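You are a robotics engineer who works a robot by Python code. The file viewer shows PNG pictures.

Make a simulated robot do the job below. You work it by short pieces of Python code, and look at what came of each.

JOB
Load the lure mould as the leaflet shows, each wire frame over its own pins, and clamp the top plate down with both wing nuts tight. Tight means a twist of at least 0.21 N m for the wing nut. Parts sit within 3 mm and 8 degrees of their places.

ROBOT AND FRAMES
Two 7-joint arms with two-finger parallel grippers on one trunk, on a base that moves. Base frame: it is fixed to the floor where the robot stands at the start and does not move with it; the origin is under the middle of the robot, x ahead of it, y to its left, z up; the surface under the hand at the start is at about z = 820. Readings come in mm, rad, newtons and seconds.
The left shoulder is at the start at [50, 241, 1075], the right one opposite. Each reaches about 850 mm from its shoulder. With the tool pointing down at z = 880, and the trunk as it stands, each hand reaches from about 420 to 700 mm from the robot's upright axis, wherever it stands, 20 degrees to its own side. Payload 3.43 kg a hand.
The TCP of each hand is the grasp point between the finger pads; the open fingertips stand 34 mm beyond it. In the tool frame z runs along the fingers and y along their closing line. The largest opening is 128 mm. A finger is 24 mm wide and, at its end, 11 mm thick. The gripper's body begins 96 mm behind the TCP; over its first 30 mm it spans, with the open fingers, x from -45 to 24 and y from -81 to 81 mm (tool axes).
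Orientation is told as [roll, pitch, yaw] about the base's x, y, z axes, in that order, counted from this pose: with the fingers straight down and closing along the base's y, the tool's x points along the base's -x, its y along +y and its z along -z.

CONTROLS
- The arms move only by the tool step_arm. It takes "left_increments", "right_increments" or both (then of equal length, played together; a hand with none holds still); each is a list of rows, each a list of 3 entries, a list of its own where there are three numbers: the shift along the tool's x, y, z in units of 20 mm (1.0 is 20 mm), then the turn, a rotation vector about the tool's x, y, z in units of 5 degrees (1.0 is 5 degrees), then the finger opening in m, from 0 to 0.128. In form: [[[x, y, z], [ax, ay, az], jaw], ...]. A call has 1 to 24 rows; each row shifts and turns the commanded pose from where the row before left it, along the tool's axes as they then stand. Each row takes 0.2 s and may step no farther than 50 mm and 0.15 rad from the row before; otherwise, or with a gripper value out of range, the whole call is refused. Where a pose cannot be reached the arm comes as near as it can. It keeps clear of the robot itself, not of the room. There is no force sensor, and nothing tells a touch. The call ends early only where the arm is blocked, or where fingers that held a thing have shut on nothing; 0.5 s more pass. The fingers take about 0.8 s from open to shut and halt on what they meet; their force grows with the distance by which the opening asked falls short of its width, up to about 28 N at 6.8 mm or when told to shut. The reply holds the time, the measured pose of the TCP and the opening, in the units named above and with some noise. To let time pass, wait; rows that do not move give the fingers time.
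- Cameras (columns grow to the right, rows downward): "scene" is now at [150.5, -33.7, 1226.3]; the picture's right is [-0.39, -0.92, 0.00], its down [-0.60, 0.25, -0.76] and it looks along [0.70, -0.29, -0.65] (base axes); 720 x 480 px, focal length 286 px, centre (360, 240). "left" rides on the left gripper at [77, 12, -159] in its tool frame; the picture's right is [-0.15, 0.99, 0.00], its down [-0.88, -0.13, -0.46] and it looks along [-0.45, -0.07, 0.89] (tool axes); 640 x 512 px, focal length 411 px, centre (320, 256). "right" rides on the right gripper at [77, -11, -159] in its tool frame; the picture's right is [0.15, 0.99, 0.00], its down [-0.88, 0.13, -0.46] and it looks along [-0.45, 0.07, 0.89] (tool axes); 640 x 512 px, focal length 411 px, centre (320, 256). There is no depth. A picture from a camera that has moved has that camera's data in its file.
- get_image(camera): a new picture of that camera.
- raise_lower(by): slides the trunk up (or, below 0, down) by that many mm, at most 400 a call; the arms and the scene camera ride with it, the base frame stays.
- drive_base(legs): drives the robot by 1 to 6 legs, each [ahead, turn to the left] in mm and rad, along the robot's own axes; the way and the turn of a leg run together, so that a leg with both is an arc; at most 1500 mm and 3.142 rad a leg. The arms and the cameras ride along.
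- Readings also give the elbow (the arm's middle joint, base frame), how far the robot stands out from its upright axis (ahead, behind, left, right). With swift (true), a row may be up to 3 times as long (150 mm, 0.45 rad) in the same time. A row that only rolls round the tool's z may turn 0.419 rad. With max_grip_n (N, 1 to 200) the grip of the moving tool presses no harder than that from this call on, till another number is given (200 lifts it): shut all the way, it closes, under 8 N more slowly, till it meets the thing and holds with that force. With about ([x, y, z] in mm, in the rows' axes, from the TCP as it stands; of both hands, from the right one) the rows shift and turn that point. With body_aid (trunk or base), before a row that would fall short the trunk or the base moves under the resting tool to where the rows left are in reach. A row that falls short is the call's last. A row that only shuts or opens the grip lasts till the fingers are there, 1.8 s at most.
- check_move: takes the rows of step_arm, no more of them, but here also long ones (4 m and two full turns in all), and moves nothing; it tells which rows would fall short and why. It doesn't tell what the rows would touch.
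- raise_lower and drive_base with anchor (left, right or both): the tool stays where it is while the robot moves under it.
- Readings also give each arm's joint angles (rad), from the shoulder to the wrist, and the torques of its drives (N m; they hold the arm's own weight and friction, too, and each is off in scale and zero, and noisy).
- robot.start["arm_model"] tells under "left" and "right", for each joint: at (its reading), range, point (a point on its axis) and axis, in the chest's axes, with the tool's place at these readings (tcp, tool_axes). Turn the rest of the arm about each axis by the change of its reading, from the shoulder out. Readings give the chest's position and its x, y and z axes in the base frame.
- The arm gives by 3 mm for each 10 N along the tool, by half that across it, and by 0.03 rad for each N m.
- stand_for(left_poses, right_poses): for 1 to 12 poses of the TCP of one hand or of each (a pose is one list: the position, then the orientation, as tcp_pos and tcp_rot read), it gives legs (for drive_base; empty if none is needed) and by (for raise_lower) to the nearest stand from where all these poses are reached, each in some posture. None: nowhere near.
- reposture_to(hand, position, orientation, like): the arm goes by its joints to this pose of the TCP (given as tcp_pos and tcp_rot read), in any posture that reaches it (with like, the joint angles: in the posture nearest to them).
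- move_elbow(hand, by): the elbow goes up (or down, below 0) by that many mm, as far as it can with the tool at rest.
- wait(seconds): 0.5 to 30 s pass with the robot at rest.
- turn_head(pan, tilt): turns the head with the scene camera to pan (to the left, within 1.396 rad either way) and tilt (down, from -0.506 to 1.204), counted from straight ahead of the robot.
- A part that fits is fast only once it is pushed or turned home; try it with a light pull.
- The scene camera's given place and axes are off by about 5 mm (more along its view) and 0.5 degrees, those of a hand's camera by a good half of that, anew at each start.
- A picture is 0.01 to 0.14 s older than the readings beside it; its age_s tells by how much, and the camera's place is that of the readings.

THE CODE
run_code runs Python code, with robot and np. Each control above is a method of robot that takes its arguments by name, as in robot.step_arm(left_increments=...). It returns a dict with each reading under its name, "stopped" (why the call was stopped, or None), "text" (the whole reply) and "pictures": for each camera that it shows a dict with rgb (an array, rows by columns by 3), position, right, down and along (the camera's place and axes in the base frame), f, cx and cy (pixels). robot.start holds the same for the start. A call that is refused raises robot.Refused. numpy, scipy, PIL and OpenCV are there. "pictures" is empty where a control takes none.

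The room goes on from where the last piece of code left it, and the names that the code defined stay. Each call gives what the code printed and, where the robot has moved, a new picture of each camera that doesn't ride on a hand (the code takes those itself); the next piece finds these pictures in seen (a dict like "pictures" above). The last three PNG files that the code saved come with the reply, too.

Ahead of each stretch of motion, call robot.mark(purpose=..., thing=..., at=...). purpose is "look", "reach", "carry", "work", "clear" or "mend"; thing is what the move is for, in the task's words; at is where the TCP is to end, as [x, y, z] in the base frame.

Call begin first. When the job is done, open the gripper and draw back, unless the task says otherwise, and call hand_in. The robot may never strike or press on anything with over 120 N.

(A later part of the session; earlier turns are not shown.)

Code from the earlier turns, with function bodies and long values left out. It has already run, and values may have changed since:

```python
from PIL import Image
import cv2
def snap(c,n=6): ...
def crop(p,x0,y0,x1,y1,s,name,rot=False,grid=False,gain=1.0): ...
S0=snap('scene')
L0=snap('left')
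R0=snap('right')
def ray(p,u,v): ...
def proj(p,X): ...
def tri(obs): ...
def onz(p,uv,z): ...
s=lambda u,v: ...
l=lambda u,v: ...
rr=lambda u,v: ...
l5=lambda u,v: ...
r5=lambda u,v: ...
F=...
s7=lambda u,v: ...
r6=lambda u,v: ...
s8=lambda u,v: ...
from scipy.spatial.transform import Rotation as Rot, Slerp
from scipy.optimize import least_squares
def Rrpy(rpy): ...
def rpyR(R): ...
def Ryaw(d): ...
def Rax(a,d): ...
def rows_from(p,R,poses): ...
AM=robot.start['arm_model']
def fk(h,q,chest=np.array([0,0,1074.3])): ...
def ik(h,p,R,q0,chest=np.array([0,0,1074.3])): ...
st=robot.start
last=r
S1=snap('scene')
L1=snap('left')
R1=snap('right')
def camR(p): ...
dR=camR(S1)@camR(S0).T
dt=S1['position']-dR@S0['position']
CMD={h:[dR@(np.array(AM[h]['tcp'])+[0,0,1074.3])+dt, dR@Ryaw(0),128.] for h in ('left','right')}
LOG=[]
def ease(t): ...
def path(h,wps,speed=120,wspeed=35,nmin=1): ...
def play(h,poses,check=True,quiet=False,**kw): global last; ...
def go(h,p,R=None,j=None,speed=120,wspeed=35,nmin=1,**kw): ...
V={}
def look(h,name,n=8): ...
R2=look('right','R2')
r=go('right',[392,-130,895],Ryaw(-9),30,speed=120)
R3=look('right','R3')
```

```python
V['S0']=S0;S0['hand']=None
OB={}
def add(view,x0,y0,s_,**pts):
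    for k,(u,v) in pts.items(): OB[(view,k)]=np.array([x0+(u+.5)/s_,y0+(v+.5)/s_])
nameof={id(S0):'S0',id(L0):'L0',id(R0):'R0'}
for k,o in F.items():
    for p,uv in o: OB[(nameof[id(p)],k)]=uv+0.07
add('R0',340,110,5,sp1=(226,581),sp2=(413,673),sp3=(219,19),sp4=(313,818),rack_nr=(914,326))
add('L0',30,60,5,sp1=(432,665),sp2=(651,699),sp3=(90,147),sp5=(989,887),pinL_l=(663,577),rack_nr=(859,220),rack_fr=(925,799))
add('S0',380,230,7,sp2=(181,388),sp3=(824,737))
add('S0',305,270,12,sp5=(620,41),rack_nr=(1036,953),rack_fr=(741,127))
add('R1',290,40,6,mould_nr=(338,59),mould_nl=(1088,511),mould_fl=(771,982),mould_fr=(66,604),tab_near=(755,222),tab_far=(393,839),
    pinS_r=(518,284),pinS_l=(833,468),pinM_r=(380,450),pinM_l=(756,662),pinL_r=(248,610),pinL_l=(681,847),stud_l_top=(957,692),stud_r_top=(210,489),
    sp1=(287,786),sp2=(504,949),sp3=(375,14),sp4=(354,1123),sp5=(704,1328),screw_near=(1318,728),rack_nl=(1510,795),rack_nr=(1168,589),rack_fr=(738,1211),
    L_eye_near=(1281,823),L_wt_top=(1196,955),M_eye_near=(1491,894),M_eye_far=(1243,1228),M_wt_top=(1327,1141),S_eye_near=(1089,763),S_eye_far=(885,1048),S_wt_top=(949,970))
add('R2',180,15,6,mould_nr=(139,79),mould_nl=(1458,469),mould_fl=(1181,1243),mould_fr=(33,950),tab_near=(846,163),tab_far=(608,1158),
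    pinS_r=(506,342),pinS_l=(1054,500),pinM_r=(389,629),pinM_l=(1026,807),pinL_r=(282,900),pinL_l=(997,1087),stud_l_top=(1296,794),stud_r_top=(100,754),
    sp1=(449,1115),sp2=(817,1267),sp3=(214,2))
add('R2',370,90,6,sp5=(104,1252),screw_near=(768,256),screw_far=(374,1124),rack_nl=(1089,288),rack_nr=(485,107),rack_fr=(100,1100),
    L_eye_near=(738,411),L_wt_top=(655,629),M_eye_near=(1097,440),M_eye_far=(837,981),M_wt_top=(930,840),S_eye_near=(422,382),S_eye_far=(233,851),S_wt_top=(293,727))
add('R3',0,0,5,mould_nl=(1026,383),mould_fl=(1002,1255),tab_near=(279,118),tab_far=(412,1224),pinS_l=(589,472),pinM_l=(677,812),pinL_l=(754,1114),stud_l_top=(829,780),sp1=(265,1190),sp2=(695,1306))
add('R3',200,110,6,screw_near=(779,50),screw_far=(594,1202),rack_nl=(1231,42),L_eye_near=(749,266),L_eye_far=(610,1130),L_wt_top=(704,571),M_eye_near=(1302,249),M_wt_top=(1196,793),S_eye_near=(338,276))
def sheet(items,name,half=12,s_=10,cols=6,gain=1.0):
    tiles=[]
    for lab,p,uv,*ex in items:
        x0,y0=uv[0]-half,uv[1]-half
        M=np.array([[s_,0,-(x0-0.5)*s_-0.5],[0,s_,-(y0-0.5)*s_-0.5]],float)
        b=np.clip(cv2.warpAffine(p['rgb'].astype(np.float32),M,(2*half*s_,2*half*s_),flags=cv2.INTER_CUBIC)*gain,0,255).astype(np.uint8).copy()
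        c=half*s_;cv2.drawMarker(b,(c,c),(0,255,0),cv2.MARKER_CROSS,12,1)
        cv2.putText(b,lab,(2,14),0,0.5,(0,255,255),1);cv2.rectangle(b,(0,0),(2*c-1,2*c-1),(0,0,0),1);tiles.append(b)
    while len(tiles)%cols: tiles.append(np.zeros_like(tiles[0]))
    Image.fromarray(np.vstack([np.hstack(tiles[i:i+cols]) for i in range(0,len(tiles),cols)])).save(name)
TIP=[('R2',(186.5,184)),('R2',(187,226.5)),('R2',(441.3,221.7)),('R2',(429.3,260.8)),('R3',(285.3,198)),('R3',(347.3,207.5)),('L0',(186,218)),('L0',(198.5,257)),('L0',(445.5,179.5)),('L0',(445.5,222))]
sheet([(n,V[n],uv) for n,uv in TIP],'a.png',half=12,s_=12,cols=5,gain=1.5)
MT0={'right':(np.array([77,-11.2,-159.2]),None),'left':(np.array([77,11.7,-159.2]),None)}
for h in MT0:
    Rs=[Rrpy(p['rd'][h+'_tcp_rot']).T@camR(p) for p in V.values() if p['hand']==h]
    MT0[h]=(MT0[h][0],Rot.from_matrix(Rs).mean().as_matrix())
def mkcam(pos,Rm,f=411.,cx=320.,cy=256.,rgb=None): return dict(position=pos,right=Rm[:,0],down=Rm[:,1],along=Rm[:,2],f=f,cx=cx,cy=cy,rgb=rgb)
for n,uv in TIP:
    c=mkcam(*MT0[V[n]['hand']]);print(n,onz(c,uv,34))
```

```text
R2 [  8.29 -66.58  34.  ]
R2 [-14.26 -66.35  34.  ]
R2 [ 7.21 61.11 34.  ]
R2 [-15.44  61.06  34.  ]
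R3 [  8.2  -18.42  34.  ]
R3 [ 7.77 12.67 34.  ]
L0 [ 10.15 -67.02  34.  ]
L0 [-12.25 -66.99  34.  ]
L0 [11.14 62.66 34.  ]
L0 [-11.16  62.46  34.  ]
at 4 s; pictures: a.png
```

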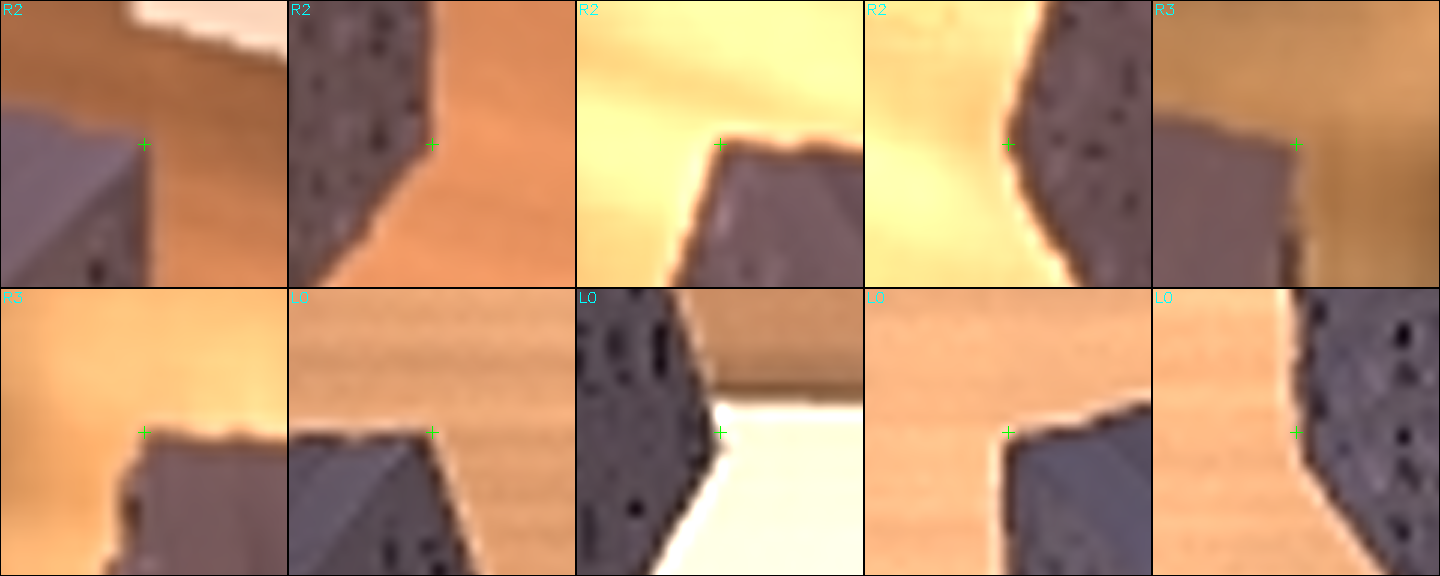

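```python
from scipy.sparse import lil_matrix
TIPO=[('right',127.9,1,-1,(186.6,184)),('right',127.9,-1,-1,(187,226.3)),('right',127.9,1,1,(441.3,221.5)),('right',127.9,-1,1,(429.1,260.8)),('right',30,1,-1,(285.3,198)),('right',30,1,1,(347.3,207.4)),
('left',127.8,1,-1,(185.8,218)),('left',127.8,-1,-1,(198.7,258)),('left',127.8,1,1,(445.3,179.9)),('left',127.8,-1,1,(445.8,223.3))]
LEVEL=[['mould_nr','mould_nl','mould_fl','mould_fr'],['sp1','sp2','sp3','sp4','sp5'],['pinS_r','pinS_l','pinM_r','pinM_l','pinL_r','pinL_l'],['rack_nl','rack_nr','rack_fr'],['screw_near','screw_far'],['tab_near','tab_far'],['stud_l_top','stud_r_top'],['L_eye_near','L_eye_far'],['tp_hole_near','tp_hole_far','tp_g1','tp_g2','tp_g3','tp_nl','tp_nr','tp_fl','tp_fr']]
rv=lambda v:Rot.from_rotvec(v).as_matrix()
lg=lambda M:Rot.from_matrix(M).as_rotvec()
X={};MT={};CAM={};POSE={}
def meas_pose(p):
    h=p['hand'];Ra=Rrpy(p['rd'][h+'_tcp_rot']);pa=np.array(p['rd'][h+'_tcp_pos'])
    Rb=camR(p)@MT0[h][1].T;Rm=Rot.from_matrix([Ra,Rb]).mean().as_matrix();pb=p['position']-Rm@MT0[h][0]
    return (pa+pb)/2,Rm
def BA(show=None,intr=False):
    views=sorted({v for v,k in OB});cnt={}
    for v,k in OB: cnt[k]=cnt.get(k,0)+1
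    pts=[k for k in cnt if cnt[k]>1]
    base={v:(meas_pose(V[v]) if V[v]['hand'] else (V[v]['position'],camR(V[v]))) for v in views}
    X0=np.array([X[k] if k in X else tri([(V[v],OB[(v,k)]) for v in views if (v,k) in OB])[0] for k in pts])
    idx={v:[i for i,k in enumerate(pts) if (v,k) in OB] for v in views}
    uv={v:np.array([OB[(v,pts[i])] for i in idx[v]]) for v in views}
    nv=len(views)
    def unpack(x):
        mt={h:(MT0[h][0]+x[6*i:6*i+3],rv(x[6*i+3:6*i+6]/200)@MT0[h][1]) for i,h in enumerate(('right','left'))}
        cams={};poses={}
        for i,v in enumerate(views):
            d=x[18+6*i:24+6*i];p=base[v][0]+d[:3];R=rv(d[3:]/200)@base[v][1];h=V[v]['hand'];poses[v]=(p,R)
            cams[v]=mkcam(p+R@mt[h][0],R@mt[h][1],f=411+x[15],rgb=V[v]['rgb']) if h else mkcam(p,R,286.1,360,240,V[v]['rgb'])
        return mt,cams,poses,x[18+6*nv:].reshape(-1,3)
    def f(x):
        mt,cams,poses,P_=unpack(x);res=[]
        for v in views: res.append(((proj(cams[v],P_[idx[v]])-uv[v])/0.3).ravel())
        for h,o,sx,sy,q in TIPO: res.append((proj(mkcam(*mt[h],f=411+x[15]),[sx*(11.2+x[12]),sy*(o/2+x[13]),34+x[14]])-q)/0.35)
        res.append(x[:12]/np.tile([3,3,3,1.1,1.1,1.1],2));res.append(x[12:18]/[1,1,.3,3 if intr else .1,1,1])
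        for i,v in enumerate(views):
            res.append(x[18+6*i:24+6*i]/([.4,.4,.4,.28,.28,.28] if V[v]['hand'] else [6,6,6,2,2,2]))
        for g in LEVEL:
            z=P_[[pts.index(k) for k in g if k in pts],2]
            if len(z)>1: res.append((z-z.mean())/0.1)
        return np.concatenate(res)
    s_=least_squares(f,np.r_[np.zeros(18+6*nv),X0.ravel()],loss='soft_l1',f_scale=2.5)
    mt,cams,poses,P_=unpack(s_.x);MT.update(mt);CAM.update(cams);POSE.update(poses);X.update(dict(zip(pts,P_)))
    sd=np.sqrt(np.diag(np.linalg.inv(s_.jac.T@s_.jac)))
    print('cost',2*s_.cost,len(s_.fun)-len(s_.x),'mount',s_.x[:16],'\n sd',sd[:16])
    for i,v in enumerate(views):
        e=proj(cams[v],P_[idx[v]])-uv[v];w=np.argmax(np.abs(e).max(1))
        print(v,'d',s_.x[18+6*i:24+6*i],'rms %.2f'%np.sqrt((e**2).mean()),pts[idx[v][w]],e[w],*(('vs cmd',poses[v][0]-V[v]['cmd'][0],np.degrees(lg(poses[v][1]@V[v]['cmd'][1].T))) if 'cmd' in V[v] else ()))
    for i,k in enumerate(pts):
        if show is None or any(k.startswith(t) for t in show): print(k,P_[i],sd[18+6*nv+3*i:21+6*nv+3*i])
BA(show=[],intr=True);BA()
```

```text
cost 136.95112998607078 295 mount [ 3.46  3.51 -2.23  1.14  0.65 -1.07  0.41  2.03  1.55 -0.44 -0.27  0.95  0.28  0.75  0.   -2.2 ] 
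 sd [0.51 0.41 0.85 0.32 0.33 0.24 0.52 0.48 0.87 0.39 0.42 0.26 0.07 0.16 0.3  1.39]
L0 d [ 0.03 -0.06  0.04 -0.08 -0.02  0.09] rms 0.18 stud_r_top [-0.36  0.63]
R0 d [ 0.27 -0.07  0.18  0.03 -0.13  0.06] rms 0.19 stud_l_top [0.33 0.64]
R1 d [-0.41 -0.07 -0.01 -0.01  0.21 -0.08] rms 0.15 mould_fl [-0.01 -0.34]
R2 d [ 0.13  0.03 -0.95 -0.01  0.11  0.02] rms 0.15 S_eye_near [0.17 0.51] vs cmd [-0.71 -0.84 -1.18] [-0.    0.15  0.22]
R3 d [-0.04  0.15  0.56 -0.03 -0.15 -0.08] rms 0.15 stud_l_top [ 0.2  -0.34] vs cmd [-0.56 -0.13  0.25] [ 0.02 -0.24  0.08]
S0 d [ 0.14  3.35 -1.11 -0.84 -0.42 -1.67] rms 0.17 mould_fl [-0.14 -0.46]
cost 139.43313720057836 295 mount [ 3.95  3.14 -3.05  0.89  0.6  -1.2   0.77  2.23  0.61 -0.32 -0.16  0.98  0.27  0.73  0.02 -0.01] 
 sd [0.4  0.33 0.67 0.28 0.33 0.23 0.47 0.47 0.64 0.38 0.41 0.26 0.07 0.16 0.3  0.1 ]
L0 d [-0.05 -0.11  0.09 -0.1  -0.01  0.11] rms 0.18 stud_r_top [-0.39  0.63]
R0 d [ 0.21  0.    0.2   0.08 -0.11  0.09] rms 0.19 stud_r_top [-0.09  0.63]
R1 d [-0.51 -0.1   0.03  0.01  0.26 -0.05] rms 0.15 M_eye_near [-0.14  0.35]
R2 d [ 0.18  0.1  -1.05 -0.01  0.1   0.03] rms 0.16 S_eye_near [0.17 0.52] vs cmd [-0.66 -0.78 -1.28] [-0.    0.15  0.23]
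R3 d [ 0.12  0.09  0.46 -0.09 -0.2  -0.13] rms 0.15 stud_l_top [ 0.25 -0.32] vs cmd [-0.41 -0.19  0.15] [ 0.   -0.25  0.06]
S0 d [ 0.75  2.7  -1.63 -0.69 -0.37 -1.57] rms 0.17 mould_fl [-0.15 -0.46]
screw_near [ 344.83 -121.41  827.62] [0.42 0.32 0.97]
screw_far [ 468.92 -141.33  827.6 ] [0.57 0.35 0.97]
rack_nl [344.36 -80.97 827.3 ] [0.44 0.36 0.96]
L_eye_near [ 361.42 -124.17  838.47] [0.42 0.32 0.96]
L_eye_far [ 452.16 -138.6   838.47] [0.57 0.35 0.97]
L_wt_top [ 388.36 -128.26  842.36] [0.44 0.31 0.96]
M_eye_near [362.86 -72.44 825.65] [0.46 0.38 1.04]
M_eye_far [440.58 -81.29 825.4 ] [0.54 0.42 1.07]
M_wt_top [416.5  -78.63 830.92] [0.5  0.38 1.03]
S_eye_near [ 363.23 -161.33  834.21] [0.42 0.3  0.95]
S_eye_far [ 426.42 -171.79  833.93] [0.5  0.34 1.02]
S_wt_top [ 406.75 -169.04  838.92] [0.47 0.33 1.  ]
pinS_r [ 321.67 -291.57  835.78] [0.43 0.32 0.88]
pinS_l [ 331.6  -228.61  835.78] [0.41 0.29 0.88]
pinM_r [ 353.96 -303.92  835.77] [0.44 0.32 0.88]
pinM_l [ 366.27 -226.96  835.76] [0.42 0.29 0.88]
pinL_r [ 387.24 -316.38  835.76] [0.46 0.34 0.88]
mould_nr [ 300.04 -331.84  835.61] [0.44 0.35 0.9 ]
mould_nl [ 323.62 -183.41  835.62] [0.4  0.29 0.9 ]
mould_fr [ 396.58 -347.06  835.64] [0.49 0.37 0.9 ]
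stud_l_base [ 356.39 -200.2   837.94] [0.47 0.37 1.05]
stud_l_top [ 356.58 -200.12  860.81] [0.4  0.28 0.88]
stud_r_base [ 365.72 -330.69  836.79] [0.51 0.41 1.08]
stud_r_top [ 365.83 -330.93  860.77] [0.44 0.33 0.88]
mould_fl [ 420.17 -198.95  835.61] [0.47 0.31 0.9 ]
tab_near [ 300.01 -255.82  826.64] [0.42 0.31 0.9 ]
tab_far [ 419.96 -275.01  826.62] [0.48 0.33 0.9 ]
tp_hole_near [ 303.95 -432.11  849.12] [0.54 0.48 1.04]
tp_hole_far [ 434.46 -422.71  849.11] [0.68 0.5  1.04]
tp_g1 [ 337.24 -388.19  849.12] [0.54 0.44 1.04]
tp_g2 [ 338.7  -423.64  849.11] [0.56 0.47 1.04]
tp_g3 [ 340.27 -458.08  849.12] [0.58 0.51 1.04]
tp_nl [ 302.86 -368.46  849.13] [0.51 0.43 1.04]
tp_nr [ 287.85 -464.61  849.11] [0.56 0.52 1.04]
tp_fl [ 450.02 -391.79  849.12] [0.69 0.48 1.04]
tp_fr [ 434.93 -488.28  849.13] [0.72 0.59 1.04]
knob_top [ 370.19 -428.23  873.23] [0.61 0.49 1.24]
nutR_top [ 331.47 -519.63  832.13] [0.69 0.73 1.58]
sp1 [ 418.53 -296.99  819.84] [0.48 0.35 0.92]
sp2 [ 435.38 -245.57  819.84] [0.49 0.33 0.92]
sp3 [ 291.35 -327.38  819.84] [0.45 0.35 0.92]
sp4 [ 479.46 -260.28  819.84] [0.6  0.44 0.92]
rack_nr [ 331.58 -159.6   827.31] [0.42 0.32 0.96]
sp5 [ 499.28 -174.08  819.84] [0.58 0.39 0.92]
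pinL_l [ 401.71 -225.58  835.72] [0.45 0.31 0.88]
rack_fr [ 469.38 -181.38  827.33] [0.56 0.36 0.96]
at 4 s; pictures: none, as the robot has not moved
```

```python
A0=-9.1
U=np.array([np.cos(np.radians(A0)),np.sin(np.radians(A0)),0]);W=np.array([-U[1],U[0],0]);Zu=np.array([0,0,1.])
def cam_now(p):
    h=p['hand'];a,R=meas_pose(p);return mkcam(a+R@MT[h][0],R@MT[h][1],rgb=p['rgb'])
def overlay(c,x0,y0,x1,y1,s_,name,pts=None,extra=(),gain=1.0):
    b=crop(c,x0,y0,x1,y1,s_,name,gain=gain).copy()
    for P_ in [X[k] for k in (pts if pts is not None else X)]+list(extra):
        q=(proj(c,P_)-[x0,y0])*s_-.5
        if np.all(np.abs(q)<5000): cv2.drawMarker(b,(int(round(q[0])),int(round(q[1]))),(0,255,0),cv2.MARKER_CROSS,9,1)
    Image.fromarray(b).save(name)
wL=X['L_eye_near']+0.3*(X['L_eye_far']-X['L_eye_near'])
g=wL+2*U+[0.4,0.1,0];g[2]=872.4
robot.mark(purpose='reach',thing='long wire frame',at=list(g))
r=go('right',g,Ryaw(-9.15),19,speed=30)
R4=look('right','R4');crop(R4,0,0,640,400,2.5,'a.png');crop(R4,200,100,450,350,6,'b.png')
c=cam_now(R4);print({k:((proj(c,X[k])-[200,100])*6-.5).round() for k in ('screw_near','L_eye_near','L_eye_far','L_wt_top','M_eye_near','S_eye_near')})
```

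```text
t 5.7 cmd [ 391.01 -128.71  872.4 ] err [ 1.79 -0.49  1.  ] [0.13 0.1  0.27] open 19.0 stop None 
  q [-0.808, 2.407, 0.812, 2.171, -1.192, 1.131, -1.672] tq [11.23, 1.09, 4.87, -1.86, -0.09, 0.04, -0.01] chest [0.8, 0.8, 1073.9]
{'screw_near': array([764., 141.]), 'L_eye_near': array([730., 377.]), 'L_eye_far': array([ 583., 1306.]), 'L_wt_top': array([682., 707.]), 'M_eye_near': array([1335.,  355.]), 'S_eye_near': array([280., 387.])}
at 6 s; pictures: scene, a.png, b.png
```

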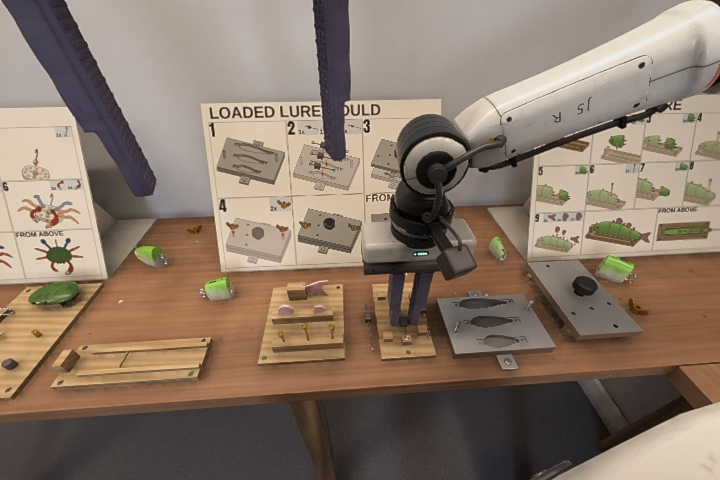

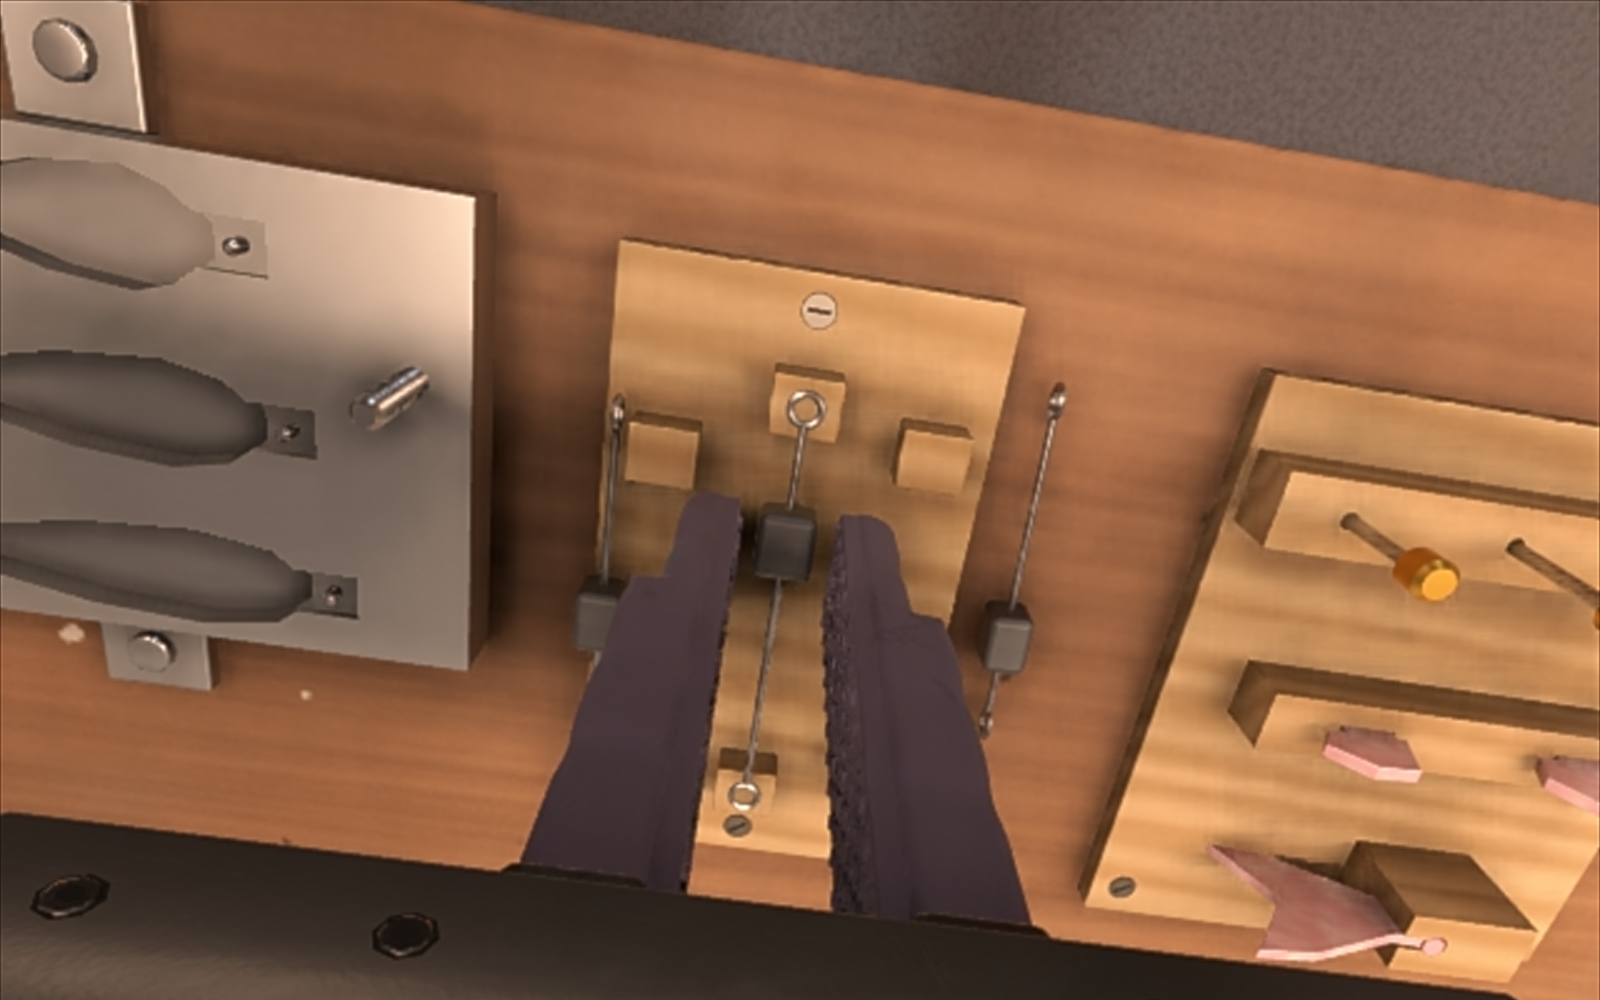

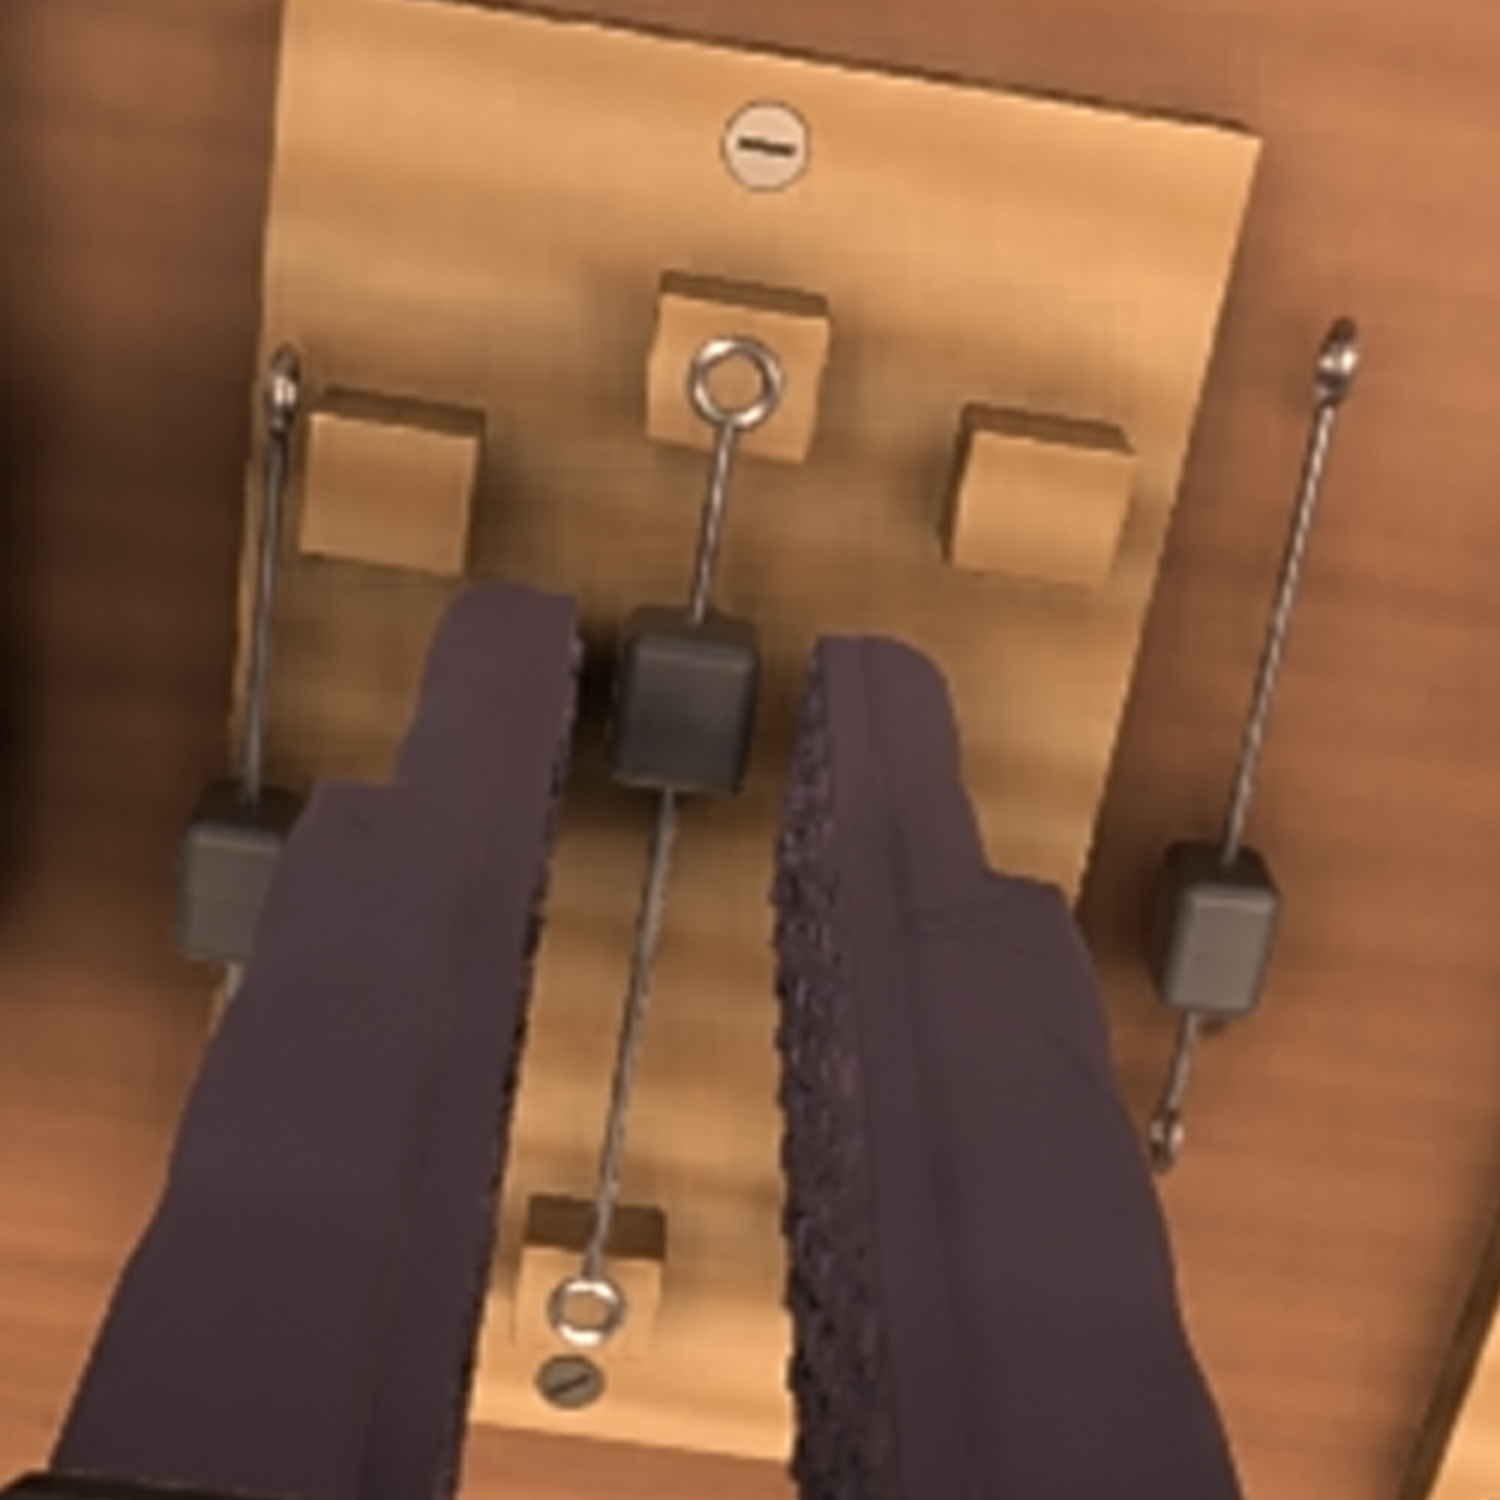

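```python
add('R4',200,100,6,screw_near=(766,146),screw_far=(570,1382),L_eye_near=(735,382),L_eye_far=(586,1310),L_wt_top=(687,713),M_eye_near=(1336,360),M_eye_far=(1165,1138),M_wt_top=(1222,947),S_eye_near=(284,389),rack_nl=(1264,137))
add('R4',0,0,2.5,mould_nl=(475,197),mould_fl=(468,670),pinS_l=(235.5,245),pinM_l=(289,433),pinL_l=(334,594),sp1=(71,633),sp2=(306,694.5),rack_nr=(620,239.5),tab_near=(62,50.5),tab_far=(149.5,652))
BA(show=['L_','M_','S_','mould','sp1'])
def intool(v,P_): p,R=POSE[v];return R.T@(P_-p)
print(POSE['R4'][0],[intool('R4',X[k]) for k in ('L_eye_near','L_eye_far','L_wt_top')])
```

```text
cost 160.14914177692438 335 mount [ 4.03  3.08 -2.98  0.83  0.51 -1.18  0.85  2.19  0.63 -0.35 -0.24  0.97  0.28  0.72  0.02 -0.01] 
 sd [0.38 0.3  0.67 0.25 0.29 0.23 0.46 0.46 0.64 0.37 0.4  0.25 0.07 0.16 0.3  0.1 ]
L0 d [-0.03 -0.06  0.12 -0.09 -0.02  0.11] rms 0.18 stud_r_top [-0.41  0.62]
R0 d [ 0.23  0.02  0.19  0.07 -0.13  0.11] rms 0.19 stud_r_top [-0.08  0.63]
R1 d [-0.49 -0.1   0.04 -0.    0.24 -0.03] rms 0.16 S_eye_near [ 0.01 -0.43]
R2 d [ 0.26  0.17 -1.01 -0.01  0.08  0.05] rms 0.16 pinL_l [ 0.4  -0.02] vs cmd [-0.58 -0.71 -1.24] [-0.    0.14  0.23]
R3 d [ 0.25  0.2   0.49 -0.12 -0.18 -0.09] rms 0.15 pinM_l [0.26 0.36] vs cmd [-0.27 -0.09  0.18] [-0.01 -0.25  0.08]
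R4 d [-0.27 -0.23 -0.07  0.06  0.03 -0.13] rms 0.17 pinL_l [-0.52  0.14] vs cmd [ 1.53 -0.21  1.29] [0.16 0.22 0.21]
S0 d [ 0.79  2.74 -1.61 -0.66 -0.42 -1.56] rms 0.17 mould_fl [-0.11 -0.49]
L_eye_near [ 361.58 -124.04  838.44] [0.38 0.26 0.87]
L_eye_far [ 452.35 -138.55  838.44] [0.51 0.29 0.88]
L_wt_top [ 388.55 -128.13  842.38] [0.4  0.26 0.87]
M_eye_near [363.02 -72.44 825.76] [0.4  0.32 0.95]
M_eye_far [440.79 -81.17 825.52] [0.49 0.34 0.95]
M_wt_top [416.66 -78.54 830.99] [0.45 0.32 0.93]
S_eye_near [ 363.3  -161.23  834.15] [0.38 0.25 0.86]
S_eye_far [ 426.59 -171.69  833.96] [0.45 0.31 0.94]
S_wt_top [ 406.92 -168.94  838.93] [0.43 0.29 0.92]
mould_nr [ 300.2  -331.73  835.67] [0.41 0.32 0.81]
mould_nl [ 323.77 -183.35  835.68] [0.36 0.25 0.81]
mould_fr [ 396.73 -346.95  835.7 ] [0.45 0.33 0.81]
mould_fl [ 420.31 -198.92  835.68] [0.42 0.26 0.81]
sp1 [ 418.72 -296.92  819.81] [0.43 0.31 0.82]
[ 392.55 -128.92  873.69] [array([31.2 , -0.07, 35.39]), array([-60.72,  -0.28,  35.  ]), array([ 3.94,  0.09, 31.33])]
at 6 s; pictures: none, as the robot has not moved
```

```python
def gray(p): return cv2.cvtColor(p['rgb'].astype(np.float32),cv2.COLOR_RGB2GRAY)
def track(ref,new,keys=None,half=7,rng=9,thr=0.8,cam=None):
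    c0=CAM[ref];c1=cam or cam_now(V[new]);g0=gray(V[ref]);g1=gray(V[new]);out={}
    for (v,k),uv0 in list(OB.items()):
        if v!=ref or k not in X or (keys is not None and not any(k.startswith(t) for t in keys)): continue
        q=proj(c1,X[k])
        if min(q)<half+3 or q[0]>640-half-3 or q[1]>512-half-3: continue
        S=4;n=half*S
        gx,gy=np.meshgrid(np.arange(-n,n+1)/S,np.arange(-n,n+1)/S)
        d=c1['along']+((q[0]+gx-320)/411)[...,None]*c1['right']+((q[1]+gy-256)/411)[...,None]*c1['down']
        P_=c1['position']+d*((X[k][2]-c1['position'][2])/d[...,2])[...,None]
        m=(proj(c0,P_)+(uv0-proj(c0,X[k]))-.5).astype(np.float32)
        T=cv2.remap(g0,m[...,0],m[...,1],cv2.INTER_CUBIC,borderMode=cv2.BORDER_REPLICATE)
        n2=(half+rng)*S;gx,gy=np.meshgrid(np.arange(-n2,n2+1)/S,np.arange(-n2,n2+1)/S)
        I=cv2.remap(g1,(q[0]+gx-.5).astype(np.float32),(q[1]+gy-.5).astype(np.float32),cv2.INTER_CUBIC,borderMode=cv2.BORDER_REPLICATE)
        C=cv2.matchTemplate(I,T,cv2.TM_CCOEFF_NORMED);j,i=np.unravel_index(C.argmax(),C.shape)
        if C[j,i]<thr or min(i,j)==0 or max(i,j)==C.shape[0]-1: continue
        sub=lambda a,b,c:0.5*(a-c)/(a-2*b+c)
        out[k]=q+np.array([i+sub(*C[j,i-1:i+2]),j+sub(*C[j-1:j+2,i])])/S-rng
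    for k in out: OB[(new,k)]=out[k]
    return out
def resect(v,drop=1.2,quiet=False):
    p=V[v];h=p['hand'];a,R=meas_pose(p)
    for it in range(3):
        ks=[k for (w,k) in OB if w==v and k in X];P_=np.array([X[k] for k in ks]);uv=np.array([OB[(v,k)] for k in ks])
        def cm(x):
            R_=rv(x[3:]/200)@R;return mkcam(a+x[:3]+R_@MT[h][0],R_@MT[h][1],rgb=p['rgb']),(a+x[:3],R_)
        s_=least_squares(lambda x:np.r_[((proj(cm(x)[0],P_)-uv)/.25).ravel(),x/[.45,.45,.45,.25,.25,.25]],np.zeros(6),loss='soft_l1',f_scale=2)
        CAM[v],POSE[v]=cm(s_.x);e=np.linalg.norm(proj(CAM[v],P_)-uv,axis=1)
        bad=[k for k,ee in zip(ks,e) if ee>drop]
        if not bad: break
        print('dropped',[(k,round(ee,1)) for k,ee in zip(ks,e) if ee>drop])
        for k in bad: del OB[(v,k)]
    if not quiet: print(v,len(ks),'rms %.2f'%np.sqrt((e**2).mean()),'pose',POSE[v][0],np.degrees(rpyR(POSE[v][1])),'vs meas',s_.x[:3],'vs cmd',POSE[v][0]-p['cmd'][0],np.degrees(lg(POSE[v][1]@p['cmd'][1].T)))
r=go('right',CMD['right'][0]+[-0.5,0.1,-1.3])
R5=look('right','R5');track('R4','R5');resect('R5')
print([intool('R5',X[k]) for k in ('L_eye_near','L_eye_far','L_wt_top')])
```

```text
t 6.1 cmd [ 390.51 -128.61  871.1 ] err [0.19 1.51 2.1 ] [0.24 0.08 0.27] open 19.1 stop None 
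  q [-0.81, 2.407, 0.81, 2.176, -1.196, 1.127, -1.667] tq [10.88, 2.07, 4.48, -1.92, -0.06, -0.22, 0.02] chest [0.8, 0.8, 1073.9]
R5 19 rms 0.25 pose [ 391.52 -128.71  872.7 ] [ 0.15  0.27 -8.99] vs meas [ 0.4  -1.24 -0.63] vs cmd [ 1.   -0.09  1.6 ] [0.19 0.24 0.16]
[array([30.14, -0.17, 34.4 ]), array([-61.79,  -0.3 ,  33.97]), array([ 2.88,  0.02, 30.34])]
at 6 s; pictures: scene
```

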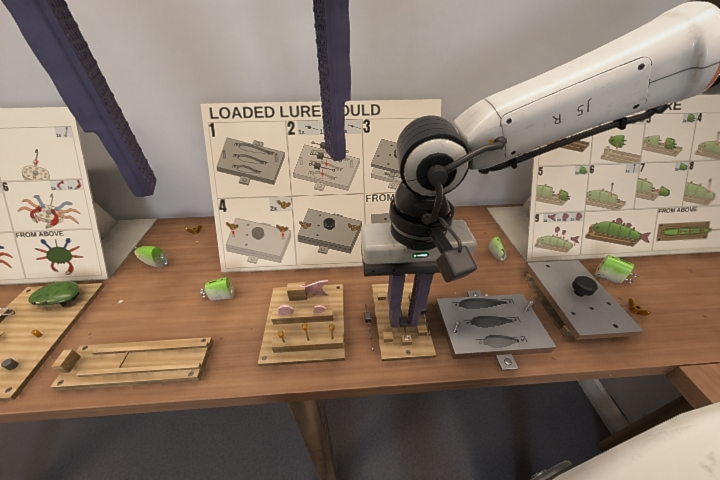

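```python
def grip(h,j,n=1,**kw):
    return play(h,[(CMD[h][0],CMD[h][1],j)]*n,check=False,**kw)
r=grip('right',0,max_grip_n=10)
R6=look('right','R6');track('R4','R6',keys=['screw_near','mould','pin','sp','rack','tab','M_','S_']);resect('R6')
overlay(CAM['R6'],250,140,390,345,7,'a.png',pts=['L_eye_near','L_eye_far','L_wt_top'])
```

```text
t 7.1 cmd [ 390.51 -128.61  871.1 ] err [0.19 1.51 2.1 ] [0.13 0.1  0.27] open 11.4 stop None 
  q [-0.81, 2.409, 0.81, 2.176, -1.196, 1.127, -1.667] tq [11.27, 2.08, 4.74, -1.83, 0.07, -0.03, -0.03] chest [0.8, 0.8, 1073.9]
R6 14 rms 0.28 pose [ 391.5  -128.64  872.68] [ 0.11  0.23 -8.98] vs meas [ 0.39 -1.12 -0.65] vs cmd [ 0.98 -0.02  1.58] [0.15 0.21 0.17]
at 7 s; pictures: scene, a.png
```

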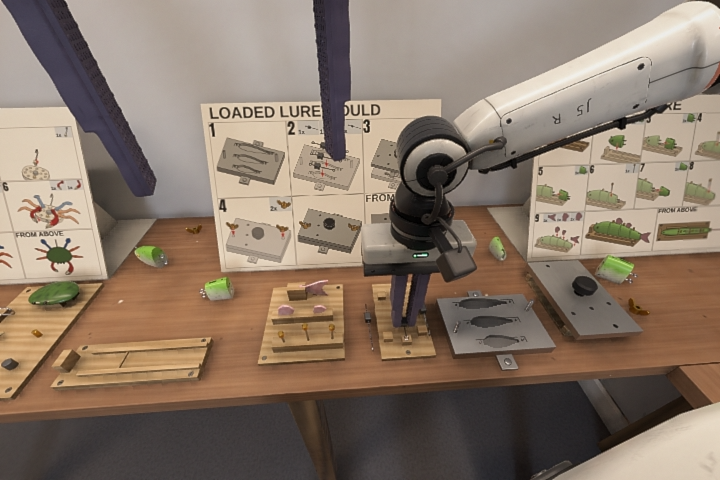

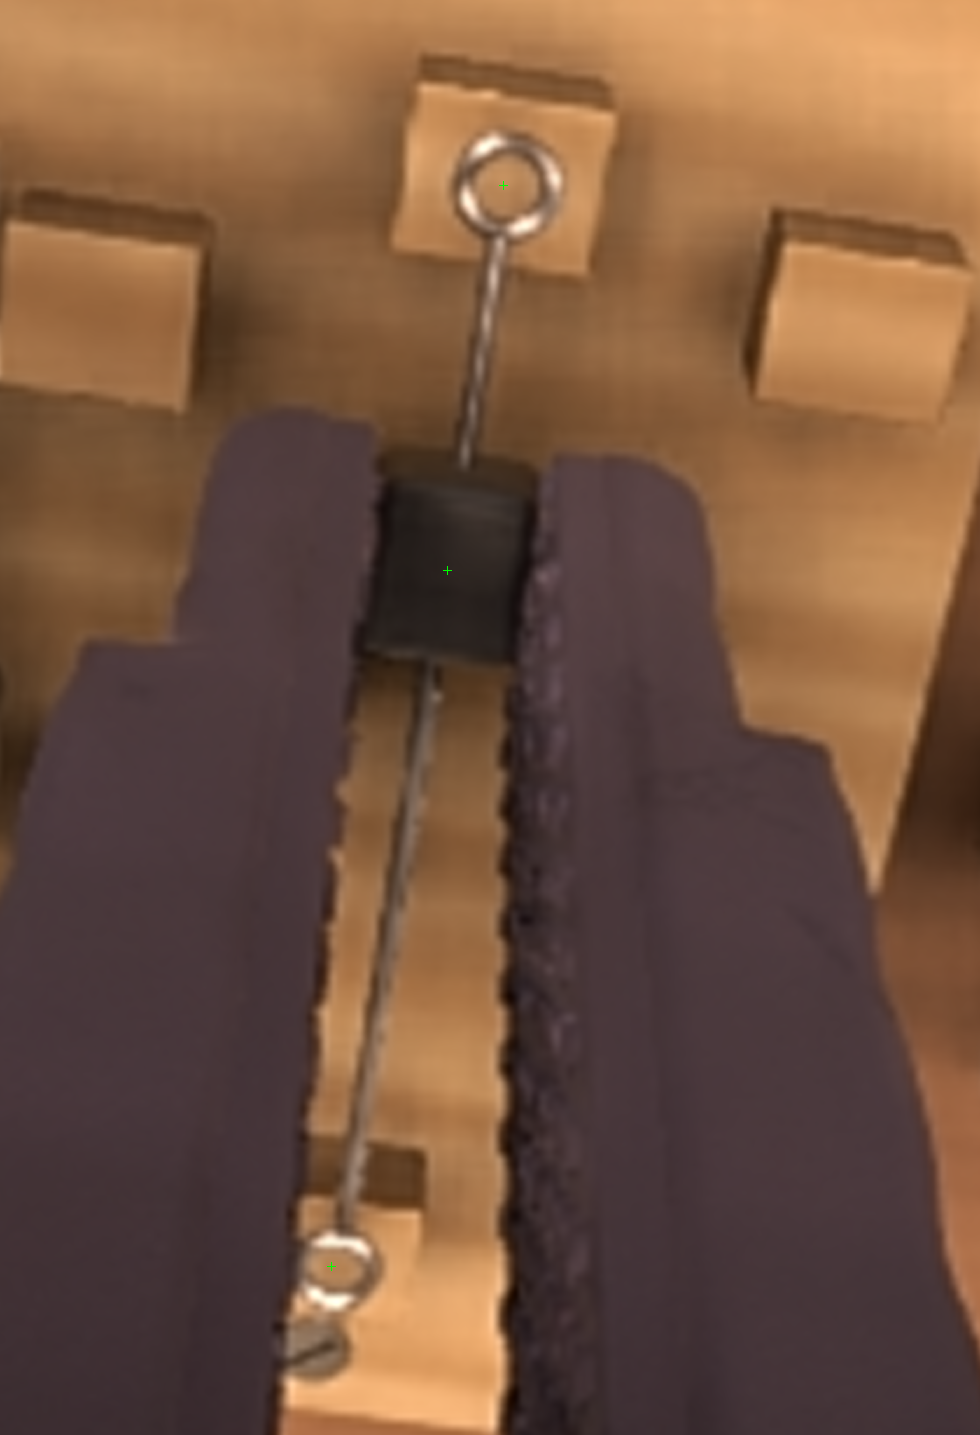

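```python
def px(x0,y0,s_,u,v): return np.array([x0+(u+.5)/s_,y0+(v+.5)/s_])
ct=mkcam(*MT['right'])
eN=onz(ct,px(250,140,7,507,186),34.4);eT=onz(ct,px(250,140,7,337,1270),34.0)
print(eN,eT,np.linalg.norm(eN-eT))
def place_pose(eN,eT,pN,pT,hz):
    R=Ryaw(0);a=R@(eN-eT);b=pN-pT
    yaw=(np.degrees(np.arctan2(b[1],b[0])-np.arctan2(a[1],a[0]))+279)%360-279
    R=Ryaw(yaw);p=(pN+pT)/2-R@(eN+eT)/2;p[2]+=hz
    return p,R,yaw
p,R,yaw=place_pose(eN,eT,X['pinL_l'],X['pinL_r'],7);print(p,yaw)
robot.mark(purpose='carry',thing='long wire frame',at=list(p-[0,0,7]))
c=CMD['right']
r=play('right',path('right',[(c[0]+[0,0,14],c[1],0)],speed=35)+[],quiet=True) if False else None
def multi(h,segs):
    """segs: (p,R,jaw,nrows)"""
    out=[];a=CMD[h]
    for p,R,j,n in segs:
        p=np.array(p,float);w=np.ones(n)
        if n>=5: w[0]=w[-1]=0.55
        for f in np.cumsum(w)/w.sum(): out.append((a[0]+(p-a[0])*f,a[1]@rv(lg(a[1].T@R)*f),j))
        a=out[-1]
    return out
r=play('right',multi('right',[(c[0]+[0,0,4],c[1],0,1),(c[0]+[0,0,13],c[1],0,1),(p+[0,0,7],R,0,12),(p,R,0,2)]))
R7=look('right','R7');overlay(cam_now(R7),0,0,640,400,2.5,'a.png',pts=[]);overlay(cam_now(R7),250,140,390,345,7,'b.png',pts=['pinL_l','pinL_r'])
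```

```text
[30.06  0.1  34.4 ] [-62.13   0.17  34.  ] 92.19395868539215
[ 397.07 -254.98  876.78] -99.08122100107812
t 10.6 cmd [ 397.07 -254.98  876.78] err [-0.97  0.98  2.52] [ 0.02  0.11 -0.16] open 11.3 stop None 
  q [-0.415, 2.084, 0.367, 2.211, -1.239, 1.223, -0.452] tq [8.96, 6.15, 4.76, -1.52, -0.04, -0.14, 0.01] chest [-0.5, -0.7, 1073.7]
at 11 s; pictures: scene, a.png, b.png
```

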